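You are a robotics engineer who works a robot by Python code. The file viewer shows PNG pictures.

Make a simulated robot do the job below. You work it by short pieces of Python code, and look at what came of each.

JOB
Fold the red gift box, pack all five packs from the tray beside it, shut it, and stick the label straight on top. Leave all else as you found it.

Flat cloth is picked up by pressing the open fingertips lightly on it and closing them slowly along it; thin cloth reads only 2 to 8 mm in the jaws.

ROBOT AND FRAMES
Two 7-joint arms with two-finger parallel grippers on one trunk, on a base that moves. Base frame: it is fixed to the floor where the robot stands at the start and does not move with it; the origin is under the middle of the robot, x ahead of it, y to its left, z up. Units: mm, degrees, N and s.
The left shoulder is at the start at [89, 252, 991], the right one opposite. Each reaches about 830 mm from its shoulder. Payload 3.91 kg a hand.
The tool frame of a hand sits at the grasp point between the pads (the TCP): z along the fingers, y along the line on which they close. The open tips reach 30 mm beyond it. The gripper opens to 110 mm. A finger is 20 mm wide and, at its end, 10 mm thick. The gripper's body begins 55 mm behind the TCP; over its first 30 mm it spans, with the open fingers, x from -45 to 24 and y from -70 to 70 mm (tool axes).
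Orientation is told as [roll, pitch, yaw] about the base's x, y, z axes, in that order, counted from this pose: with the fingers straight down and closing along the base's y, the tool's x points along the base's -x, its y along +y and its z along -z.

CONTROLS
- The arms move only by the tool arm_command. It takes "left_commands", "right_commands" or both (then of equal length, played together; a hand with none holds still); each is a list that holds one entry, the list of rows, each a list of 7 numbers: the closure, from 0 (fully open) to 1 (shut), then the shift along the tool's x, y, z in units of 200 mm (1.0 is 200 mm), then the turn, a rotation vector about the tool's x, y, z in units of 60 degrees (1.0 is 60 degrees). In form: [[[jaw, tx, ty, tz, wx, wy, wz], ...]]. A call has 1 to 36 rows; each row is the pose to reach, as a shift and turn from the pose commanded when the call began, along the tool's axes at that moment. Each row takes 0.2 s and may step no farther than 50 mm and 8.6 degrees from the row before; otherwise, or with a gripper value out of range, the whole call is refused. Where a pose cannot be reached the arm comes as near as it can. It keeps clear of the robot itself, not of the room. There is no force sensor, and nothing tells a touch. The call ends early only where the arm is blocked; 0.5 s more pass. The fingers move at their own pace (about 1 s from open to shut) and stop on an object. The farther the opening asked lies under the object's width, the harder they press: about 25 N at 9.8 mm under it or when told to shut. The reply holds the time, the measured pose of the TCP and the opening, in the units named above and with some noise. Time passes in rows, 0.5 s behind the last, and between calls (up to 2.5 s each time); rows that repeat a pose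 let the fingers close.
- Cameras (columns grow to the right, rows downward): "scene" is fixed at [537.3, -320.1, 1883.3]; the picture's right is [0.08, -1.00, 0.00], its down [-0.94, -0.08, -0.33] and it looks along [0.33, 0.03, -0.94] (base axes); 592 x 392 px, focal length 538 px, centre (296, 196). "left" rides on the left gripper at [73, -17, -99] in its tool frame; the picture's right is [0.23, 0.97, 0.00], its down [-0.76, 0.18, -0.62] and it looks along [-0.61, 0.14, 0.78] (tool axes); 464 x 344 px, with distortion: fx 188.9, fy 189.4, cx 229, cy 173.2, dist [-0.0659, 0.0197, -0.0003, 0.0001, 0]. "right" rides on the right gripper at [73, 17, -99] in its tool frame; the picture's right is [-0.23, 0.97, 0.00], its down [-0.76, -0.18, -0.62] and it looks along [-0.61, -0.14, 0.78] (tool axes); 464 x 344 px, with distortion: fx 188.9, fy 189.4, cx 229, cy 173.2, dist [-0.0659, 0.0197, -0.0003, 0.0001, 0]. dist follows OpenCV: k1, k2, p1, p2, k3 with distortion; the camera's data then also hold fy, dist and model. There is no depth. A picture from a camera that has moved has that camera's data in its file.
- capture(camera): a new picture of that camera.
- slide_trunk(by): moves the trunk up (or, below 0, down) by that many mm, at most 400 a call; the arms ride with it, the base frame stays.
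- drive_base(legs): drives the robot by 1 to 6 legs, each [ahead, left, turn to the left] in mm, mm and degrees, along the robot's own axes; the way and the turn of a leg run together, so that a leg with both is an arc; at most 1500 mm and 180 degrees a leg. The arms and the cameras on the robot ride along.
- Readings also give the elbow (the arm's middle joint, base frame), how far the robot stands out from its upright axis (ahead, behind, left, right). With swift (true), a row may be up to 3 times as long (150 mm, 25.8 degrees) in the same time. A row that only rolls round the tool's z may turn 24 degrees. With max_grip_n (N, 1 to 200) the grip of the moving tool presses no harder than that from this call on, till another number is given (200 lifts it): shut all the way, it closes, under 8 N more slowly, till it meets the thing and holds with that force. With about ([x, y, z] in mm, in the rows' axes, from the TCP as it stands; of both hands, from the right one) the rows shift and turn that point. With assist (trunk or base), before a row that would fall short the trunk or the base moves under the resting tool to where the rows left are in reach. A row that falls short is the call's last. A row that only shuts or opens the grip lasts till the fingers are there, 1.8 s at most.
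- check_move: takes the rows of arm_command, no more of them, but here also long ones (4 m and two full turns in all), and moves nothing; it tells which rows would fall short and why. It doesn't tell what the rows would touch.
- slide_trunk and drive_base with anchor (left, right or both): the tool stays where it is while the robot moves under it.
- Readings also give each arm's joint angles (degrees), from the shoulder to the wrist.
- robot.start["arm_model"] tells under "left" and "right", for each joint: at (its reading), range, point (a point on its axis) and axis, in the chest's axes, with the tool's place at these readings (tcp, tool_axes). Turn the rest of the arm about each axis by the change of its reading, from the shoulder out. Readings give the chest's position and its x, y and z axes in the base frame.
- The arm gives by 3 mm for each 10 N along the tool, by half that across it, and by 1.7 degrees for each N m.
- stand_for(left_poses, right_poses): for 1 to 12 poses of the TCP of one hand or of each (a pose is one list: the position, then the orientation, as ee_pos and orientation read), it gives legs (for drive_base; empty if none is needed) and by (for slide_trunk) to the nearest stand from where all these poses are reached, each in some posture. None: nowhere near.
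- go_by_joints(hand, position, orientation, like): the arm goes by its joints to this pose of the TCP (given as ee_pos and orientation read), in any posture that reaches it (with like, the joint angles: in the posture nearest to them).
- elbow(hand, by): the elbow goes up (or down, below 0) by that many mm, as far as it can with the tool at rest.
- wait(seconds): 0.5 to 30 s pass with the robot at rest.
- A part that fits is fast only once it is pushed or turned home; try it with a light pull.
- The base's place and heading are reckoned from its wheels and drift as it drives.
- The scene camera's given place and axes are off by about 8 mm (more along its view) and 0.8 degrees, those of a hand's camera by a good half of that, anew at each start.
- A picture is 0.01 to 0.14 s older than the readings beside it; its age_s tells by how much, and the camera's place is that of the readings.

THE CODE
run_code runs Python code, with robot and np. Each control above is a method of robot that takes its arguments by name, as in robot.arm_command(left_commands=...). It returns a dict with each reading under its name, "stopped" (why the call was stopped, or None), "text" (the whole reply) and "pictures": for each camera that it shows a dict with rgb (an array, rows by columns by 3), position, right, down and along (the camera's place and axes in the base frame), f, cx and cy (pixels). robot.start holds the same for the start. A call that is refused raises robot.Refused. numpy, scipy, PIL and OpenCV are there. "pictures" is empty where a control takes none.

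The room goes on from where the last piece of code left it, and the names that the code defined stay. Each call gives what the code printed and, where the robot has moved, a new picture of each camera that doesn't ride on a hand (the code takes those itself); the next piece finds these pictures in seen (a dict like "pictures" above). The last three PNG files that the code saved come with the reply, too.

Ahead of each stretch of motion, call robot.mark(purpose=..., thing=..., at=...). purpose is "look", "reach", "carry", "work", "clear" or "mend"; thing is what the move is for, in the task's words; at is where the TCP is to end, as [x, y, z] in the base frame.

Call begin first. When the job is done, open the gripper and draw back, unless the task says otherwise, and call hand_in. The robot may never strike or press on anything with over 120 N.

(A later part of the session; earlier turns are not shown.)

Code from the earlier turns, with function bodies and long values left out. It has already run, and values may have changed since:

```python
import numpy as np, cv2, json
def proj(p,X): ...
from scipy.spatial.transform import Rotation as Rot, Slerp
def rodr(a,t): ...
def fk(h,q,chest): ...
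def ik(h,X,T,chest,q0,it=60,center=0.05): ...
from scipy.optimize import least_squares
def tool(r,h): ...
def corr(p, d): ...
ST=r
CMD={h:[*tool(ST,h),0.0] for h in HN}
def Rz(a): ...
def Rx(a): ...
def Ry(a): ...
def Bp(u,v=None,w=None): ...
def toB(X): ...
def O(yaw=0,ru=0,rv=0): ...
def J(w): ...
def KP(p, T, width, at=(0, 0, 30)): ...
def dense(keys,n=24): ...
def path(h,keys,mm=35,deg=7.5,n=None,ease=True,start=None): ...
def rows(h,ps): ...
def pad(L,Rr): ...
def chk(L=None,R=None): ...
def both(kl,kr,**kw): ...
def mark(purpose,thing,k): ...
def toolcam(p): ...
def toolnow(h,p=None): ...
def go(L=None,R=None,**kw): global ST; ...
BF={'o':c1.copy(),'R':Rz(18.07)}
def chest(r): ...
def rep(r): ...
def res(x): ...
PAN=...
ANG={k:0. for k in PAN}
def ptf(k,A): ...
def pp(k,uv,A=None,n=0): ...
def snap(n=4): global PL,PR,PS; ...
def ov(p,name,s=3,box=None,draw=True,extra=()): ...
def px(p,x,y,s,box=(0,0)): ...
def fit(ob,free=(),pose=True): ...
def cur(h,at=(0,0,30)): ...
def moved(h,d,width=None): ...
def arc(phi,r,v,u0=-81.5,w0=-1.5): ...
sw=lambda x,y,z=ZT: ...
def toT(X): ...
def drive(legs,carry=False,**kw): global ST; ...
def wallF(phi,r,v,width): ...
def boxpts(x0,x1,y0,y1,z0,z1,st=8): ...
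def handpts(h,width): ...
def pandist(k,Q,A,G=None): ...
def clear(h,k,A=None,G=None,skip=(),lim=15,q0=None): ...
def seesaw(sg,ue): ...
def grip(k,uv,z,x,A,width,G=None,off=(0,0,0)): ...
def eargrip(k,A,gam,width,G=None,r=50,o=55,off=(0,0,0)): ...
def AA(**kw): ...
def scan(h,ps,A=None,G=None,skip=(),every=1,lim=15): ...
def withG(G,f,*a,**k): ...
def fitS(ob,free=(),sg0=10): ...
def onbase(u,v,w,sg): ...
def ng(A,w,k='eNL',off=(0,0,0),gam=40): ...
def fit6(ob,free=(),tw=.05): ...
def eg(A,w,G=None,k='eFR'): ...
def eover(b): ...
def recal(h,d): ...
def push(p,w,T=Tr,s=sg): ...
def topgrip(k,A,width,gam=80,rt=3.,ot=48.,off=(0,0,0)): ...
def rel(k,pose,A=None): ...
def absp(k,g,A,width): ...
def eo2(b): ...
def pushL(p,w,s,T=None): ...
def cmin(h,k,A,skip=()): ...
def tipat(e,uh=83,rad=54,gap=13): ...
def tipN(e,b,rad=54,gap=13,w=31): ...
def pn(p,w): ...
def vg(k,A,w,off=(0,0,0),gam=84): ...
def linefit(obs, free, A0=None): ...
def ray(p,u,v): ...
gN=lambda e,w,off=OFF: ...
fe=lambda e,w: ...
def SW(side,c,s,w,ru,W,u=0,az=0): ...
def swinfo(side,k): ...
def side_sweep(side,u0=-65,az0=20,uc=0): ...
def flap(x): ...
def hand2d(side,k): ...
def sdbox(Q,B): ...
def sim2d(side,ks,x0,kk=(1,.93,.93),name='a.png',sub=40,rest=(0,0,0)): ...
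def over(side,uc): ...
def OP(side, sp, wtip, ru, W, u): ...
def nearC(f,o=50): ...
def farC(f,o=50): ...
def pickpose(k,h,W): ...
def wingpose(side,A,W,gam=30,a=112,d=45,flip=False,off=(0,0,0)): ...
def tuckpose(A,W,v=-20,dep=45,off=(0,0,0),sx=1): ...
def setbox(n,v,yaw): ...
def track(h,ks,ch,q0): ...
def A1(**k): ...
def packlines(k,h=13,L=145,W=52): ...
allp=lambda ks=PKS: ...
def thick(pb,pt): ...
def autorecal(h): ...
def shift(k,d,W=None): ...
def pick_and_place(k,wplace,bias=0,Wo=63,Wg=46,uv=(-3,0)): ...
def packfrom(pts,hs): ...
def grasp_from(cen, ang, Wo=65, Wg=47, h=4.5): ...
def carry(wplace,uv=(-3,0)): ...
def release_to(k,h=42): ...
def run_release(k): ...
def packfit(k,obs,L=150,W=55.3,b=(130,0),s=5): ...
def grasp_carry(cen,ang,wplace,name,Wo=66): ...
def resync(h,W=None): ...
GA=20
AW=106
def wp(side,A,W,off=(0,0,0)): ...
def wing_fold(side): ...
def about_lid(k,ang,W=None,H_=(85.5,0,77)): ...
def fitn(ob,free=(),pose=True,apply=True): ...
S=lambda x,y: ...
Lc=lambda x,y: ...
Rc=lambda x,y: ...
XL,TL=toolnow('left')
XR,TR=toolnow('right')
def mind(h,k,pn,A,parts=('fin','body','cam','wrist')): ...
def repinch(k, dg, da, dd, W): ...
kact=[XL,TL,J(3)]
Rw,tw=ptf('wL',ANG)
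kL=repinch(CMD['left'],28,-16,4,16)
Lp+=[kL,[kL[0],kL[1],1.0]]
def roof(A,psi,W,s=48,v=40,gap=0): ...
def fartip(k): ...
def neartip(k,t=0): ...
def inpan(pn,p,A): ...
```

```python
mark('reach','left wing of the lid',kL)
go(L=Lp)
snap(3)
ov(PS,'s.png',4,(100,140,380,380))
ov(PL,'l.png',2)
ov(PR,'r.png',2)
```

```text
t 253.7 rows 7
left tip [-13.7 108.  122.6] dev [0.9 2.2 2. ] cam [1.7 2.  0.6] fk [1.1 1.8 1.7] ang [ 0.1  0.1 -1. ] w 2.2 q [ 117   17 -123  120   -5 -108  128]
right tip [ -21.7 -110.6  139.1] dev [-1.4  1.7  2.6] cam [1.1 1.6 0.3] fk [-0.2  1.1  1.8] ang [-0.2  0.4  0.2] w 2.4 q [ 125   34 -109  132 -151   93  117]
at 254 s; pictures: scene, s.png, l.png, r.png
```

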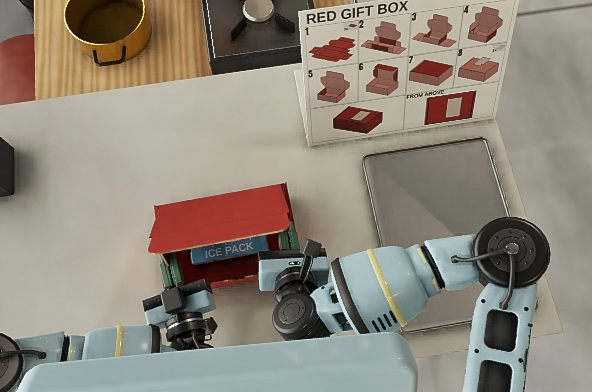

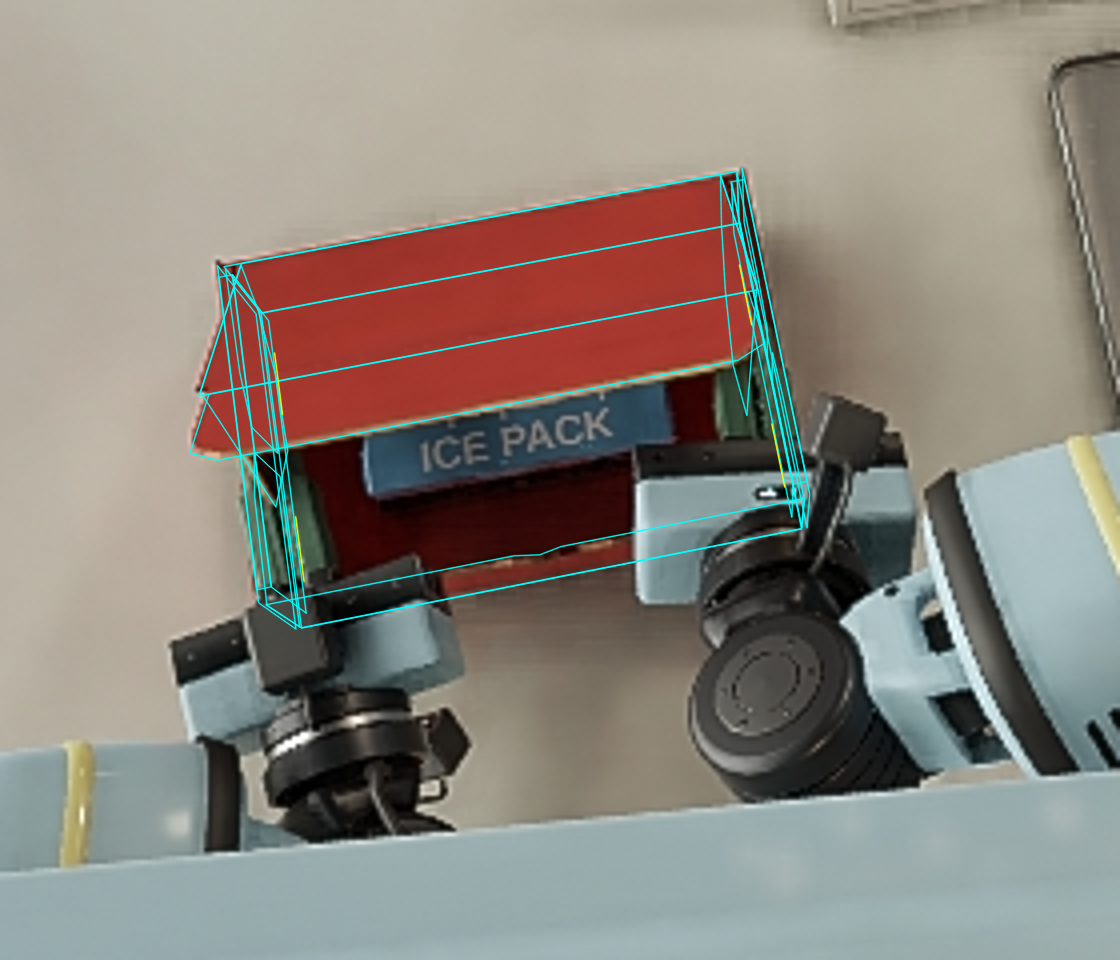

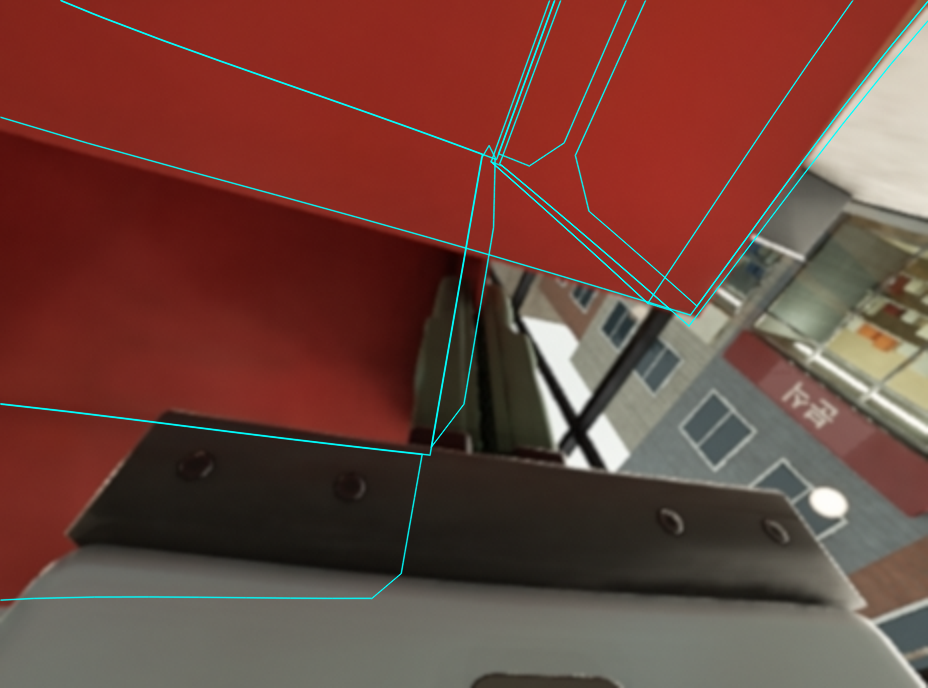

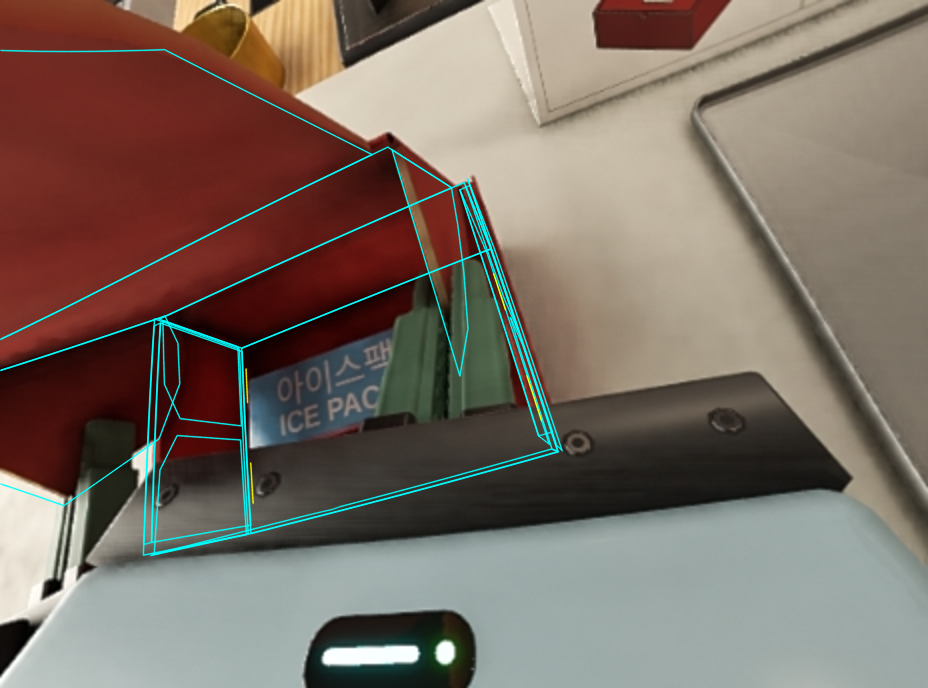

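```python
ANG['lid']=37.5;ANG['wR']=87
psi=5;WR=58
k0=[CMD['right'][0],CMD['right'][1],J(22)]
z=CMD['right'][1][:,2]
k1=[CMD['right'][0]-z*52,CMD['right'][1],J(26)]
kh=roof({**ANG,'tuck':0},psi,WR,50,gap=12)
def mixR(a,b,f): return a@Rot.from_rotvec(Rot.from_matrix(a.T@b).as_rotvec()*f).as_matrix()
k2=KP((-102,-85,222),mixR(k1[1],kh[1],.35),36)
k3=KP((-88,-35,288),mixR(k1[1],kh[1],.7),48)
k4=KP((-25,25,283),mixR(k1[1],kh[1],.95),WR)
Rp=[k0]+path('right',[k1,k2,k3,k4,kh],start=k0,deg=8.2,mm=40)
print(len(Rp),toB(kh[0]+30*kh[1][:,2]));scan('right',Rp,ANG,skip=('wR',),every=3,lim=18);chk(R=Rp)
```

```text
18 [  0.2  40.  260.4]
r 0 {} q[ 141   27 -126  132 -146   85  132] err0 mg12
r 3 {} q[ 141   32 -115  141 -138   90  120] err0 mg3
r 6 {} q[ 137   40  -96  141 -122   86   86] err0 mg3
r 9 {'fin-tuck': 12} q[ 137   38  -86  130 -102   85   55] err0 mg14
r 10 {'fin-tuck': 16} q[138  35 -84 125 -95  85  44] err0 mg19
r 12 {} q[141  30 -84 112 -84  88  25] err0 mg27
r 15 {} q[143  14 -92  84 -74  91  -9] err0 mg24
r 16 {'fin-tuck': 8} q[143   7 -97  73 -71  91 -20] err0 mg24
r 17 {'fin-tuck': 11} q[143   4 -99  67 -70  91 -25] err0 mg24
CHECK every row is in reach
at 254 s; pictures: scene
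```

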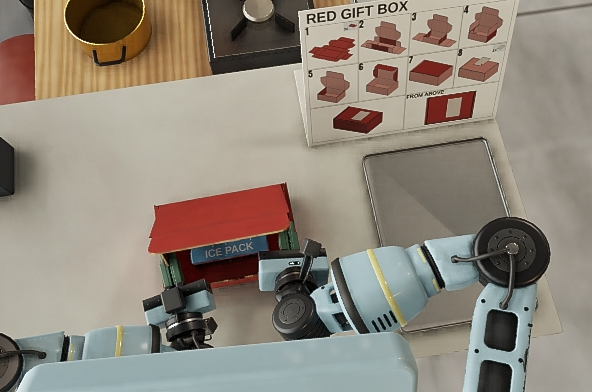

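```python
k2=KP((-106,-88,224),mixR(k1[1],kh[1],.35),36)
k3=KP((-92,-38,292),mixR(k1[1],kh[1],.7),48)
k4=KP((-18,27,288),mixR(k1[1],kh[1],.95),WR)
Rp=[k0]+path('right',[k1,k2,k3,k4,kh],start=k0,deg=8.2,mm=40)
mark('reach','tuck flap of the lid',kh)
go(R=Rp)
print(autorecal('right'))
snap(3)
ov(PS,'s.png',4,(100,140,380,380))
ov(PL,'l.png',2)
ov(PR,'r.png',2)
```

```text
t 258.0 rows 17
left tip [-13.5 108.9 122.2] dev [1.1 2.7 1.7] cam [1.7 3.8 1.1] fk [1.  3.5 2.7] ang [ 0.2  0.2 -0.4] w 2.1 q [ 118   17 -123  120   -4 -108  127]
right tip [  0.6  38.7 262.9] dev [ 0.4 -1.3  2.5] cam [ 1.  -0.9  0.3] fk [ 0.1 -0.2  3.1] ang [-0.2 -0.   0.2] w 58.2 q [139   4 -92  66 -76  96 -25]
[ 0.5 -0.8  2. ]
at 258 s; pictures: scene, s.png, l.png, r.png
```

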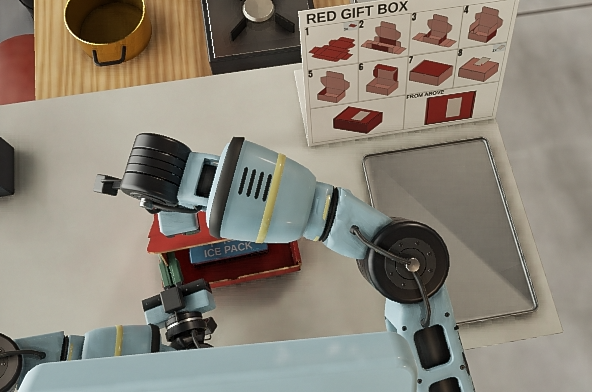

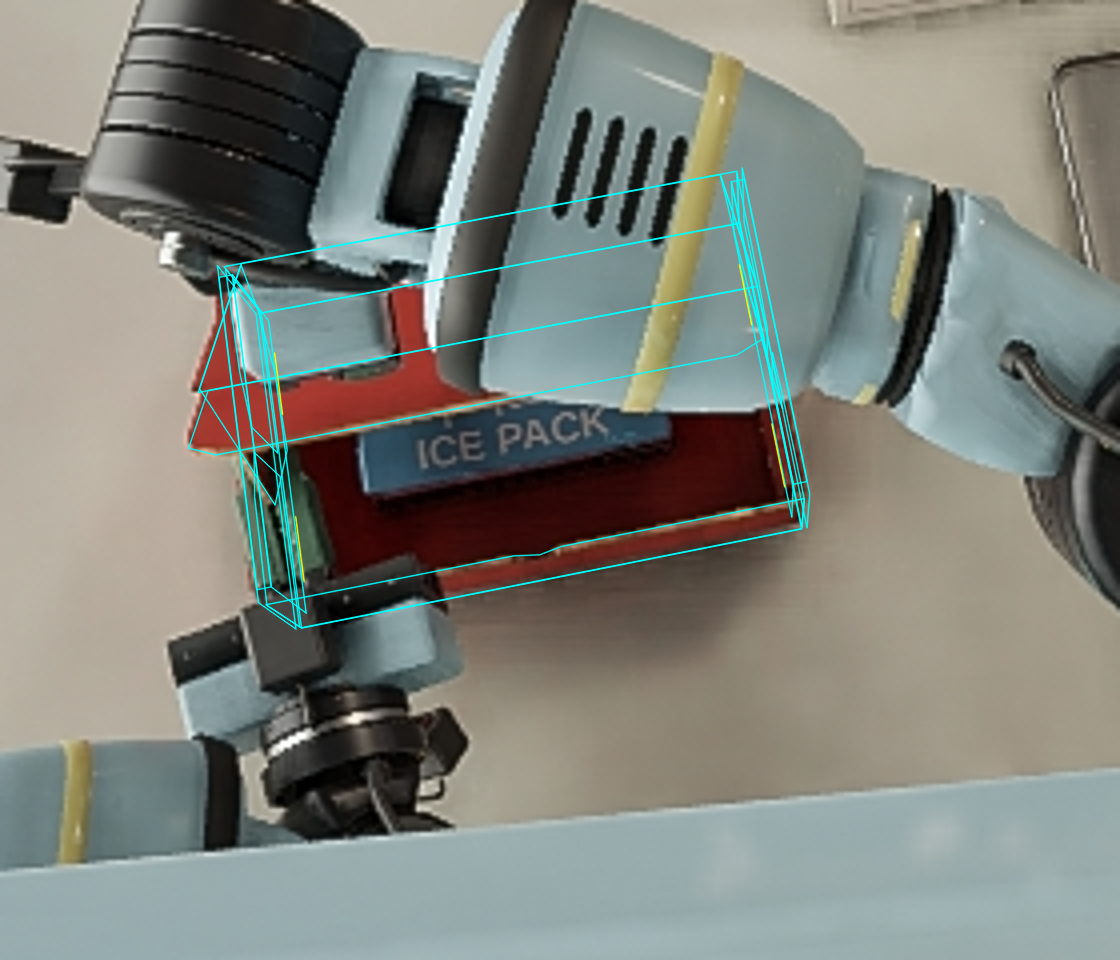

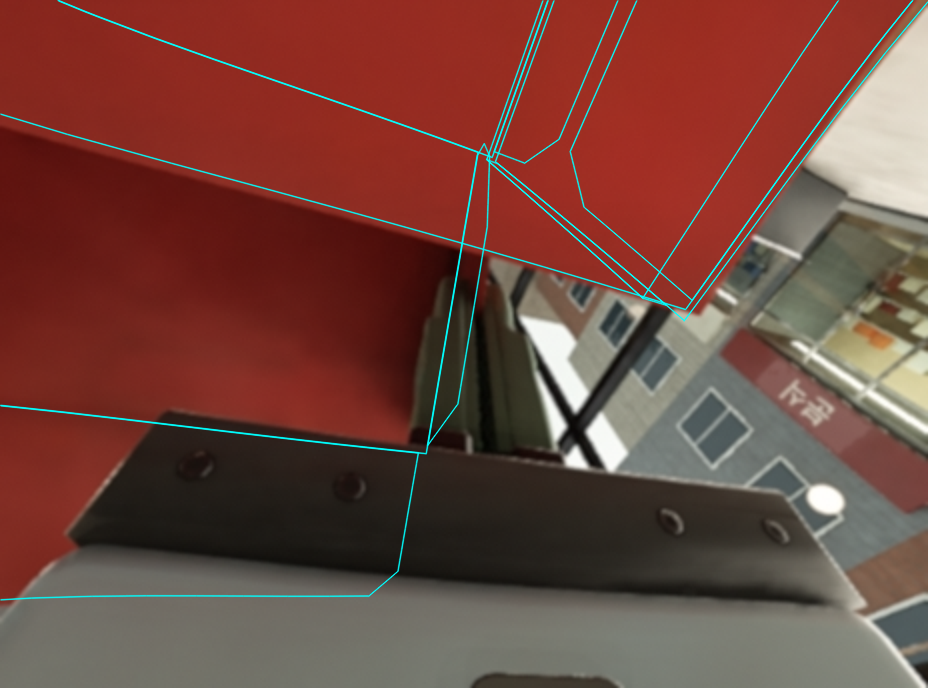

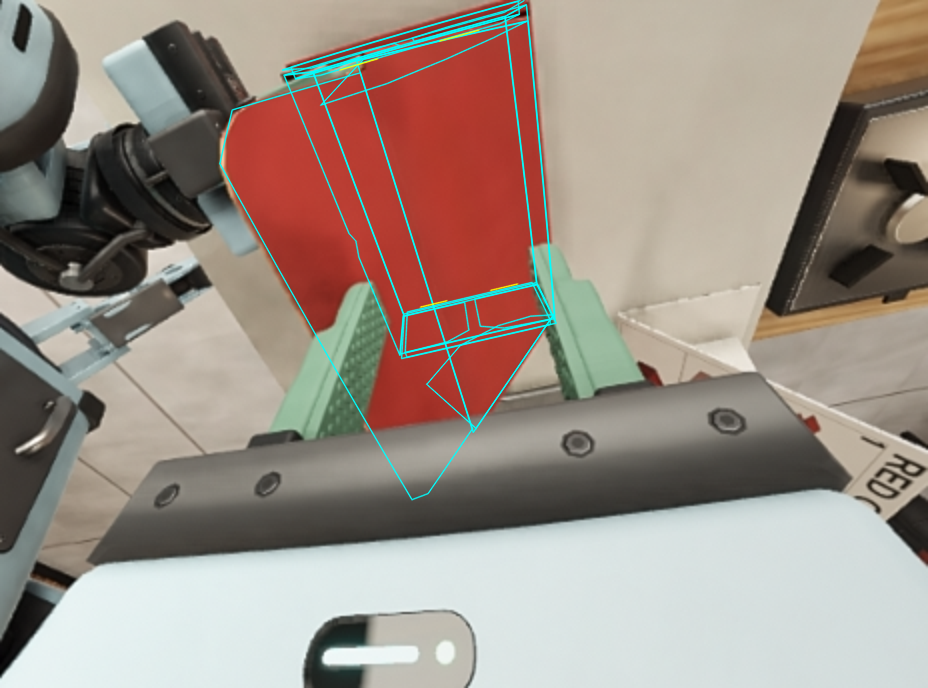

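```python
ks=[roof({**ANG,'tuck':t},psi,WR,50) for t in (0,8,18,29,40,50)]
mark('work','tuck flap of the lid',ks[-1])
go(R=ks)
ANG['tuck']=50
snap(3)
ov(PS,'s.png',4,(100,140,380,380))
ov(PL,'l.png',2)
ov(PR,'r.png',2)
```

```text
t 259.6 rows 6
left tip [-13.7 108.7 120.9] dev [0.9 2.7 0.1] cam [ 0.5  2.7 -1.1] fk [-0.5  4.2 -0.1] ang [ 0.1 -0.4 -0.5] w 2.1 q [ 117   17 -124  120   -5 -108  128]
right tip [-37.8  38.8 213.1] dev [-0.6 -1.2  0.6] cam [-0.5 -1.6 -0.4] fk [-0.4 -0.4  1.1] ang [-0.  -0.3 -0.2] w 57.0 q [136   9 -93  82 -78  91 -14]
at 260 s; pictures: scene, s.png, l.png, r.png
```

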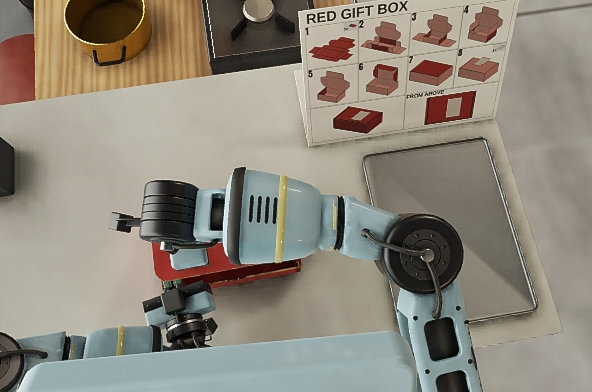

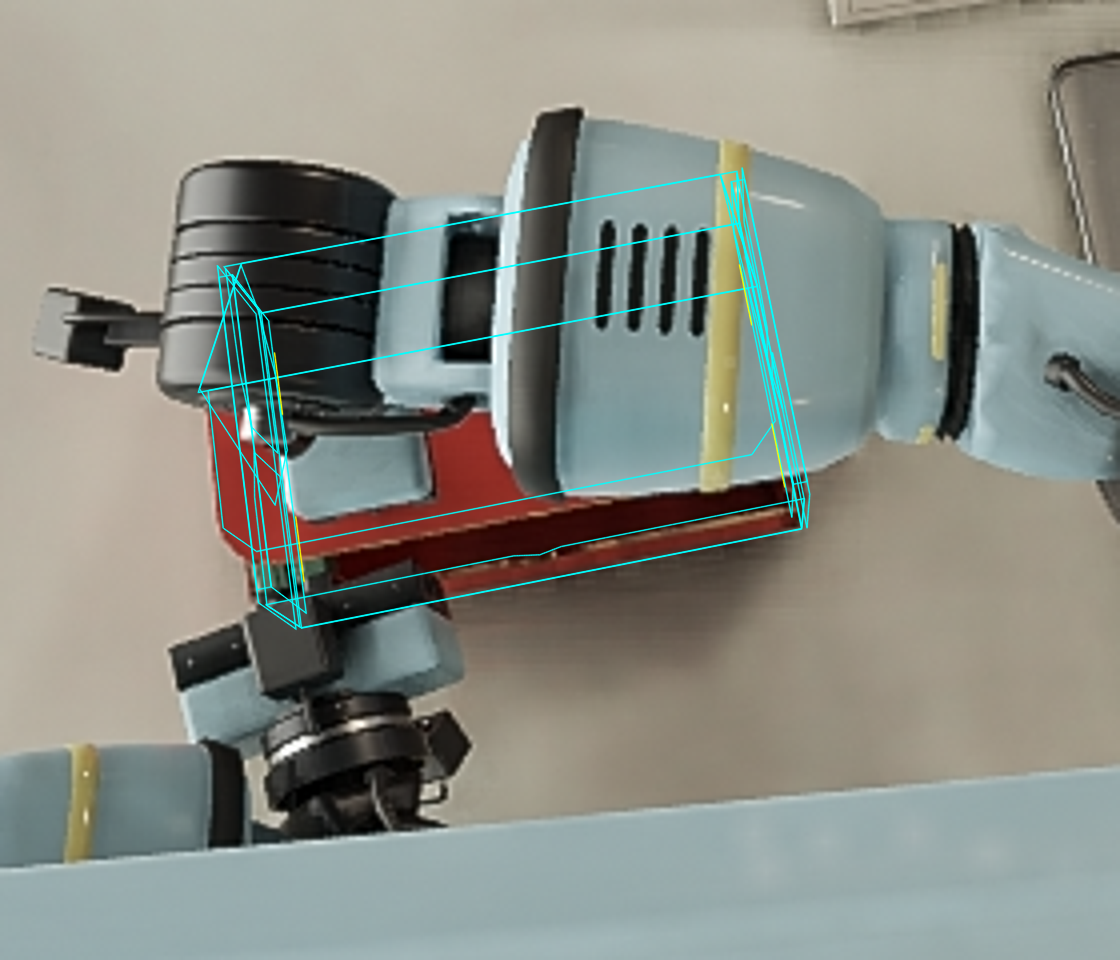

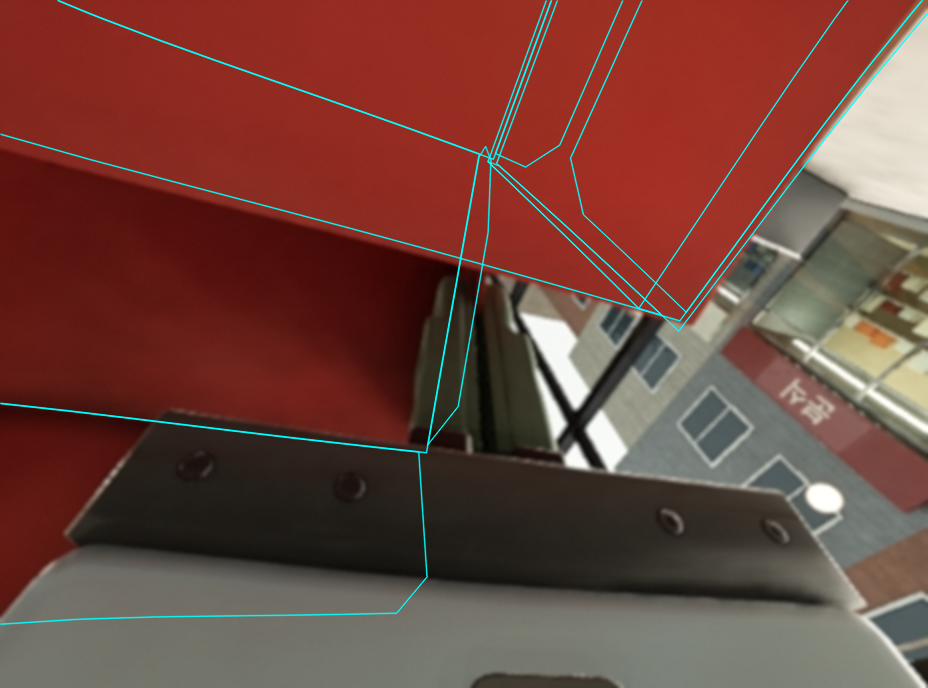

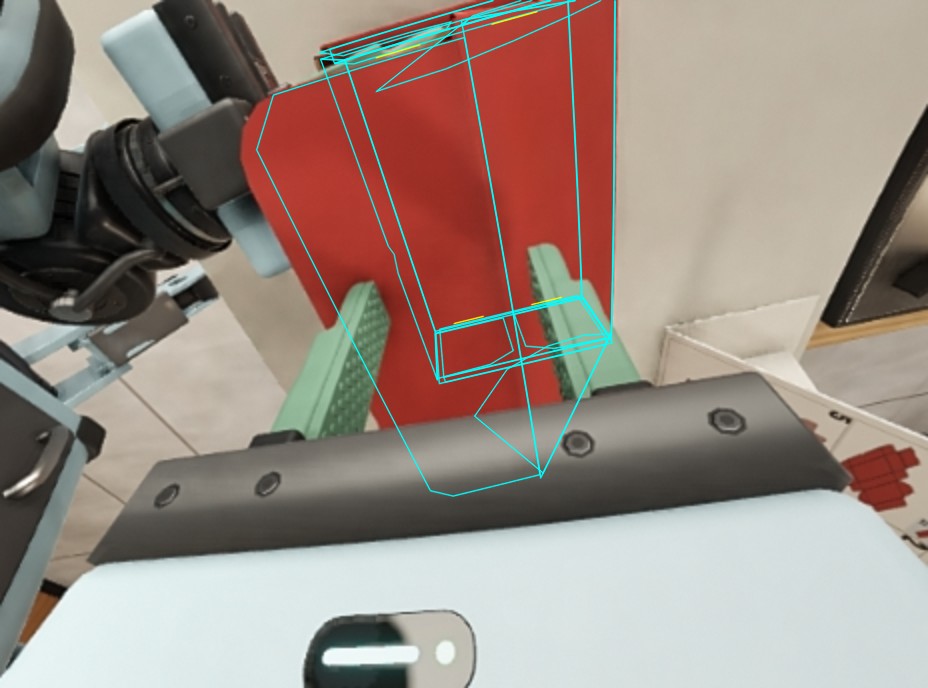

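```python
ov(PS,'s.png',6,(140,220,320,320),draw=False)
ov(PR,'r.png',4,(100,0,340,230),draw=False)
ov(PL,'l.png',3,(0,0,464,240),draw=False)
```

```text
at 260 s; pictures: s.png, r.png, l.png
```

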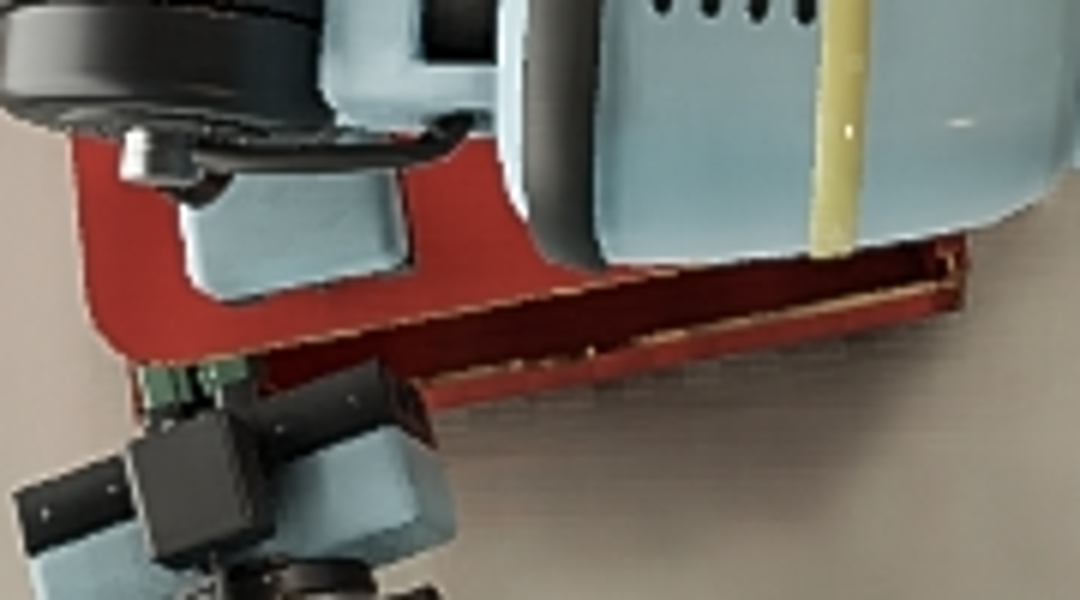

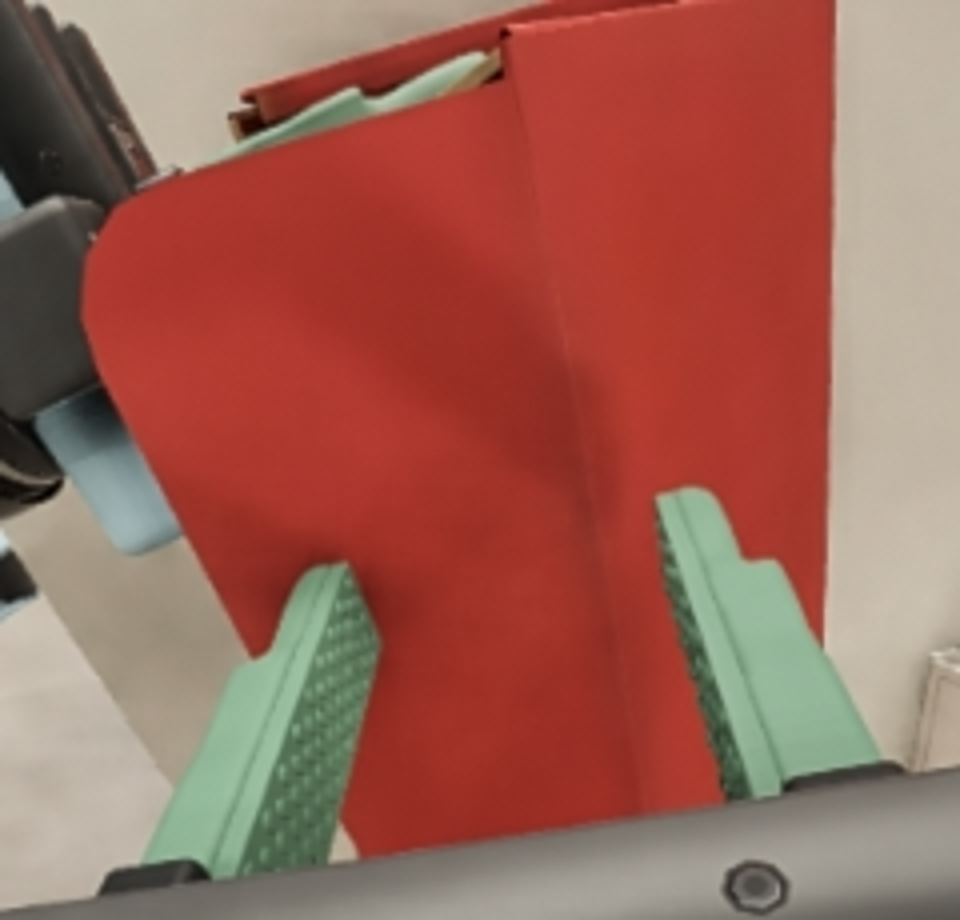

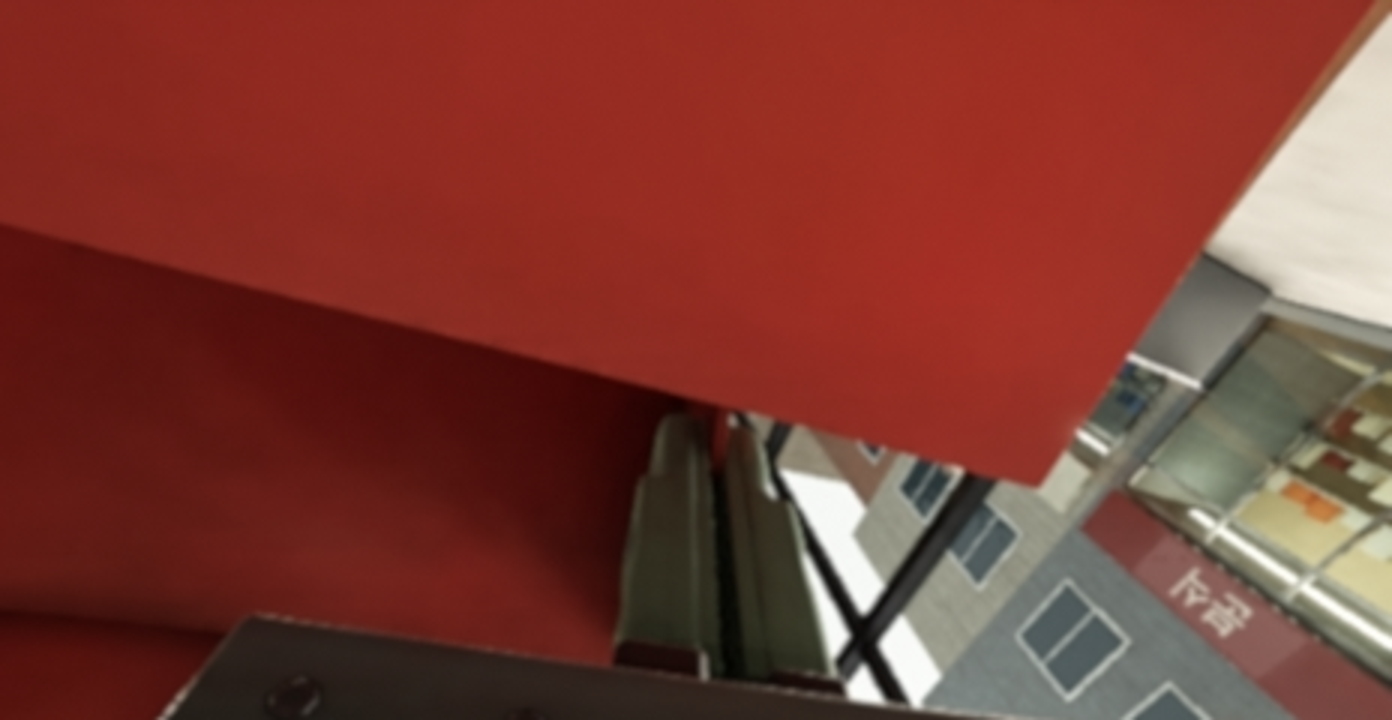

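```python
def fitg(pts,lns,free=(),pose=1.,apply=True):
    o0=BF['o'].copy();y0=np.degrees(np.arctan2(BF['R'][1,0],BF['R'][0,0]))
    def res(x):
        A=dict(ANG);A.update(zip(free,x[3:]));R=Rz(y0+x[2]);o=o0+[x[0],x[1],0]
        e=list(np.ravel([proj(q[0],o+R@pp(k,uv,A,n))[0]-q[1:] for k,uv,n,q in pts]))
        for k,a,b,n,q in lns:
            a=o+R@pp(k,a,A,n);b=o+R@pp(k,b,A,n);c=q[0]['position'];N=np.cross(a-c,b-c);N/=np.linalg.norm(N)
            d=ray(*q);d=d[-1] if isinstance(d,tuple) else d;d=np.array(d,float).ravel();e.append(float(N@d/np.linalg.norm(d))*q[0]['f'])
        return np.r_[e,x[:3]*.05/pose,(x[3:]-[ANG[k] for k in free])*.05]
    so=least_squares(res,np.r_[0,0,0,[ANG[k] for k in free]],loss='soft_l1');x=so.x
    d=np.array([x[0],x[1],0])@BF['R']
    print('moved',d,'turn',round(x[2],2),dict(zip(free,x[3:].round(1))),'res',so.fun[:2*len(pts)+len(lns)].round(1))
    if apply: BF['o']=o0+[x[0],x[1],0];BF['R']=Rz(y0+x[2]);ANG.update(zip(free,x[3:]))
S=lambda x,y:px(PS,x,y,6,(140,220));Lc=lambda x,y:px(PL,x,y,3);Rc=lambda x,y:px(PR,x,y,4,(100,0))
pts=[('lid',(319,116),-2,Rc(505,28)),('swL',(-81.5,208),-2,Rc(242,92)),('front',(-160,124.3),-3,Rc(230,115)),('swR',(-81.5,-208),-2,S(965,265)),('front',(-160,124.3),-3,Lc(1043,485))]
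lns=[('lid',(319,-100),(319,100),-2,Rc(*p)) for p in((640,805),(570,370))]+[('lid',(161,-100),(161,100),-3,Rc(*p)) for p in((833,10),(825,640))]+[('tuck',(389,-100),(389,100),-3,Rc(*p)) for p in((100,372),(250,660),(355,855))]+[('tuck',(319,112),(389,112),-3,Rc(*p)) for p in((180,178),(495,82))]+[('front',(-160,-100),(-160,100),-1.5,S(*p)) for p in((440,380),(930,285))]+[('tuck',(389,-100),(389,100),-1.5,S(*p)) for p in((200,360),(660,272))]+[('front',(-160,-100),(-160,100),-3,Lc(0,222))]
fitg(pts,lns,('front','back','lid','tuck'),apply=False)
PAN['tuck']=(*PAN['tuck'][:3],[(319,-112),(377,-112),(391,-98),(391,98),(377,112),(319,112)])
lns=[(k,(391,a[1]),(391,b[1]),n,q) if k=='tuck' and a[0]==389 else (k,a,b,n,q) for k,a,b,n,q in lns]
fitg(pts,lns,('front','back','lid','tuck'))
XR,TR=toolnow('right');print(inpan('tuck',neartip([XR,TR,J(57)]),ANG)-[319,0,0],inpan('tuck',neartip([XR,TR,J(57)],10),ANG)-[319,0,0])
ov(PR,'r.png',4,(100,0,340,230));ov(PS,'s.png',6,(140,220,320,320))
```

```text
moved [0.8 0.2 0. ] turn -0.75 {'front': np.float64(87.7), 'back': np.float64(93.8), 'lid': np.float64(35.0), 'tuck': np.float64(43.6)} res [-0.1  3.  -0.3 -1.3 -0.3 -0.2  1.9 -0.4 -0.8  2.8  0.4  1.5  0.2  1.6 -0.5 -0.7 -0.6 -1.8 -0.6 -0.2  0.5 -2.6 -2.1  0.5]
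moved [0.9 0.4 0. ] turn -0.66 {'front': np.float64(87.7), 'back': np.float64(93.3), 'lid': np.float64(35.7), 'tuck': np.float64(46.5)} res [ 0.2  2.7 -0.3 -1.3 -0.3 -0.2  1.9 -0.5 -0.8  2.9 -0.1  1.1 -0.2  1.1  0.  -0.3 -0.4 -1.7 -0.7 -0.3  0.4 -0.8 -0.3  0.6]
[45.5 37.3 -3.7] [55.4 37.2 -2. ]
at 260 s; pictures: r.png, s.png
```

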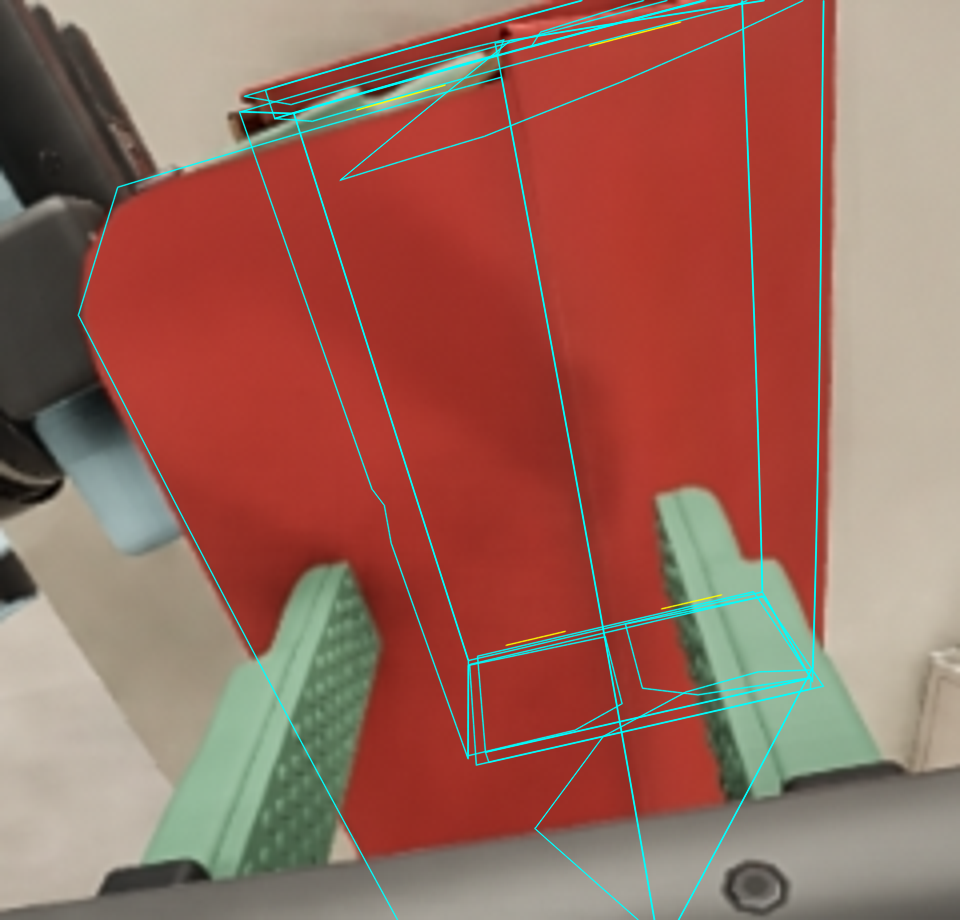

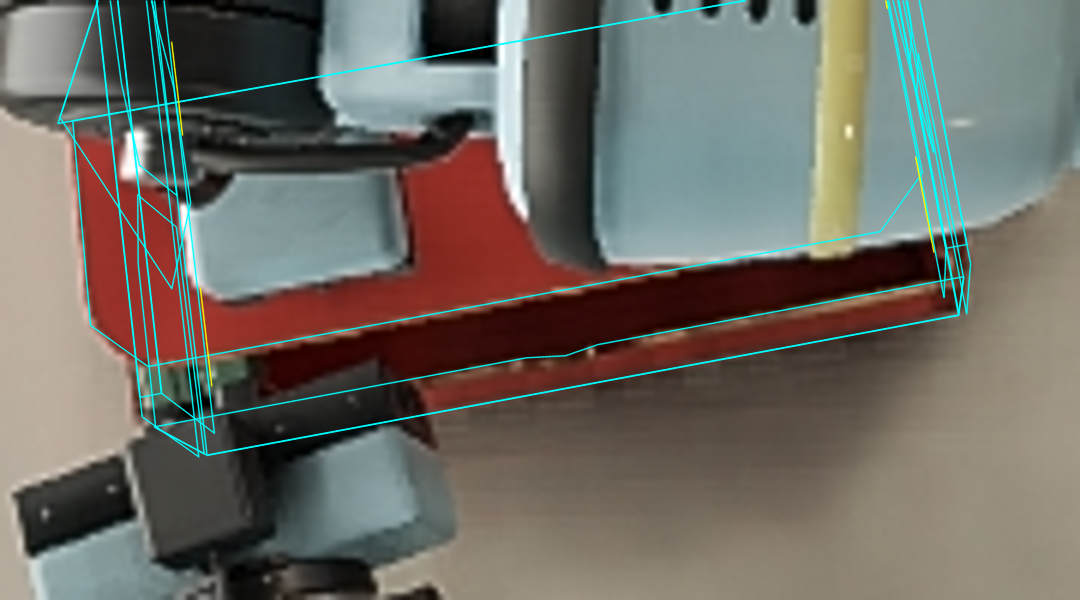

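```python
XL,TL=toolnow('left')
def AI(t):
    f=np.clip((t-47)/50,0,1);return {**ANG,'back':93.3+(90.8-93.3)*f,'lid':35.7+(37.4-35.7)*f,'tuck':t}
ts=(56,68,80,91,101,107,110)
print([round(mind('left',[XL,TL,J(3)],'tuck',AI(t))) for t in ts])
ks=[roof(AI(t),psi,WR,45.5) for t in ts]
print(inpan('lid',fartip(ks[-1]),AI(110))-[161,0,0],np.degrees(Rot.from_matrix(CMD['right'][1].T@ks[0][1]).magnitude()))
mark('work','tuck flap of the lid',ks[-1])
go(R=ks)
ANG.update(AI(110))
snap(3)
ov(PS,'s.png',6,(140,190,320,320))
ov(PR,'r.png',3,(60,0,400,250))
ov(PL,'l.png',2)
```

```text
[18, 4, 4, 13, 14, 10, 8]
[113.5  40.   -4.8] 0.6607728878685112
t 261.4 rows 7
left tip [-14.2 109.7 122. ] dev [2.6 4.2 1.8] cam [3.7 4.7 0.6] fk [2.6 3.3 0.5] ang [-0.2  0.8 -0.4] w 2.1 q [ 118   17 -123  121   -3 -107  128]
right tip [-17.5  40.9 168. ] dev [-2.5  0.9 -1.1] cam [-2.   0.  -1.2] fk [-1.3 -0.3 -0.9] ang [ 0.   0.2 -0. ] w 58.7 q [133   8 -97  78 -80  87 -17]
at 261 s; pictures: scene, s.png, r.png, l.png
```

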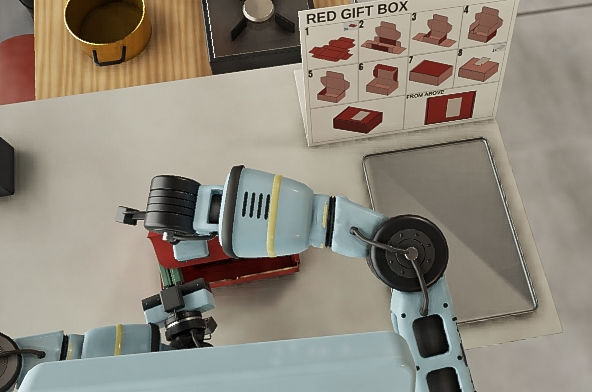

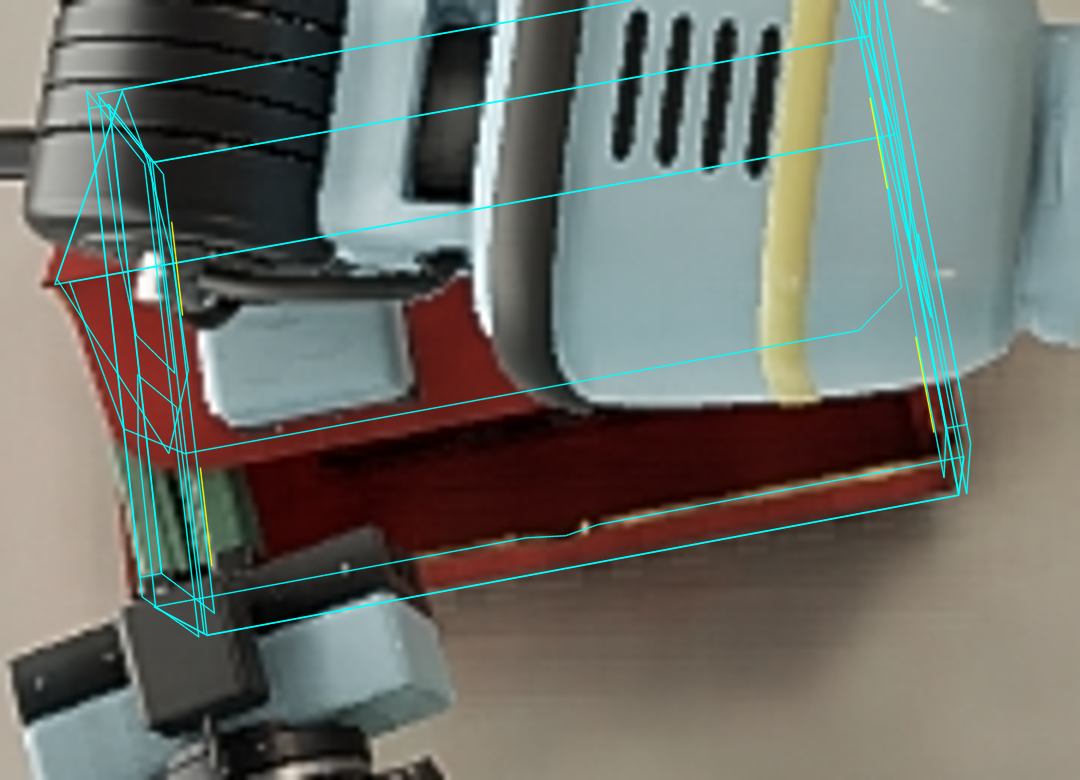

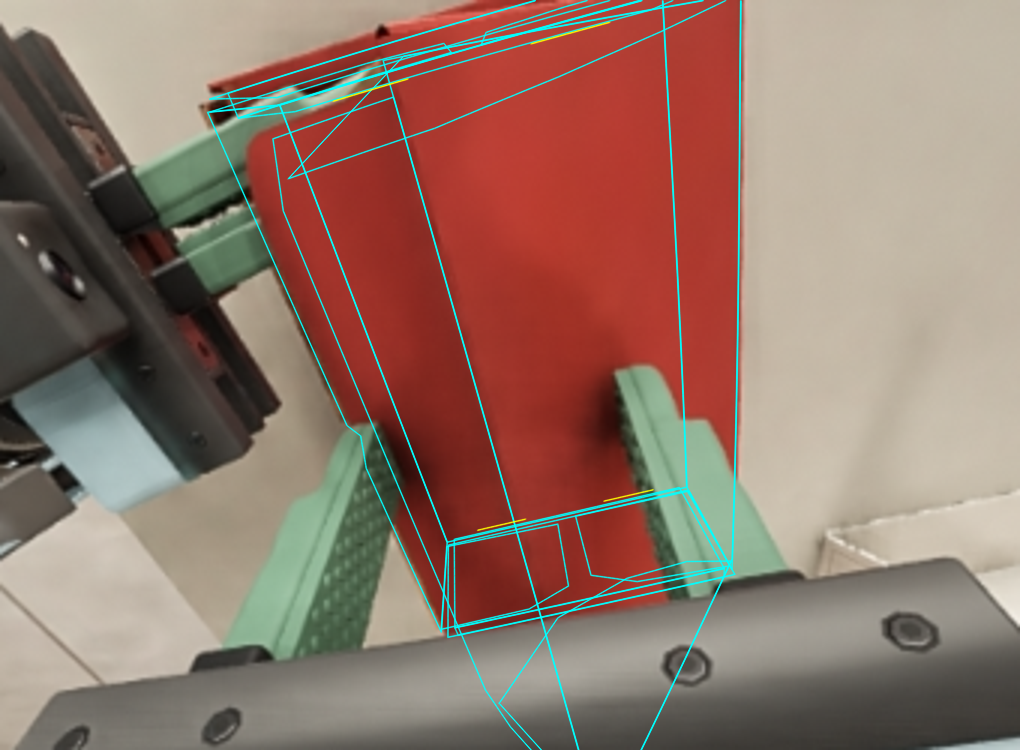

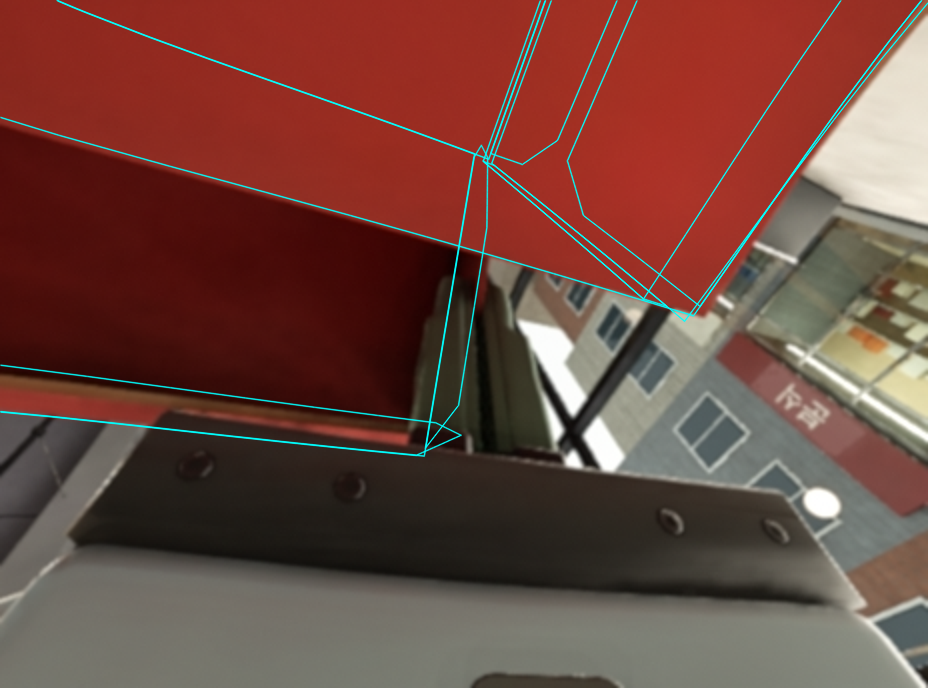

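```python
ov(PS,'s.png',6,(140,190,320,320),draw=False)
ov(PR,'r.png',5,(60,0,280,230),draw=False)
ov(PL,'l.png',3,(0,0,464,260),draw=False)
```

```text
at 261 s; pictures: s.png, r.png, l.png
```

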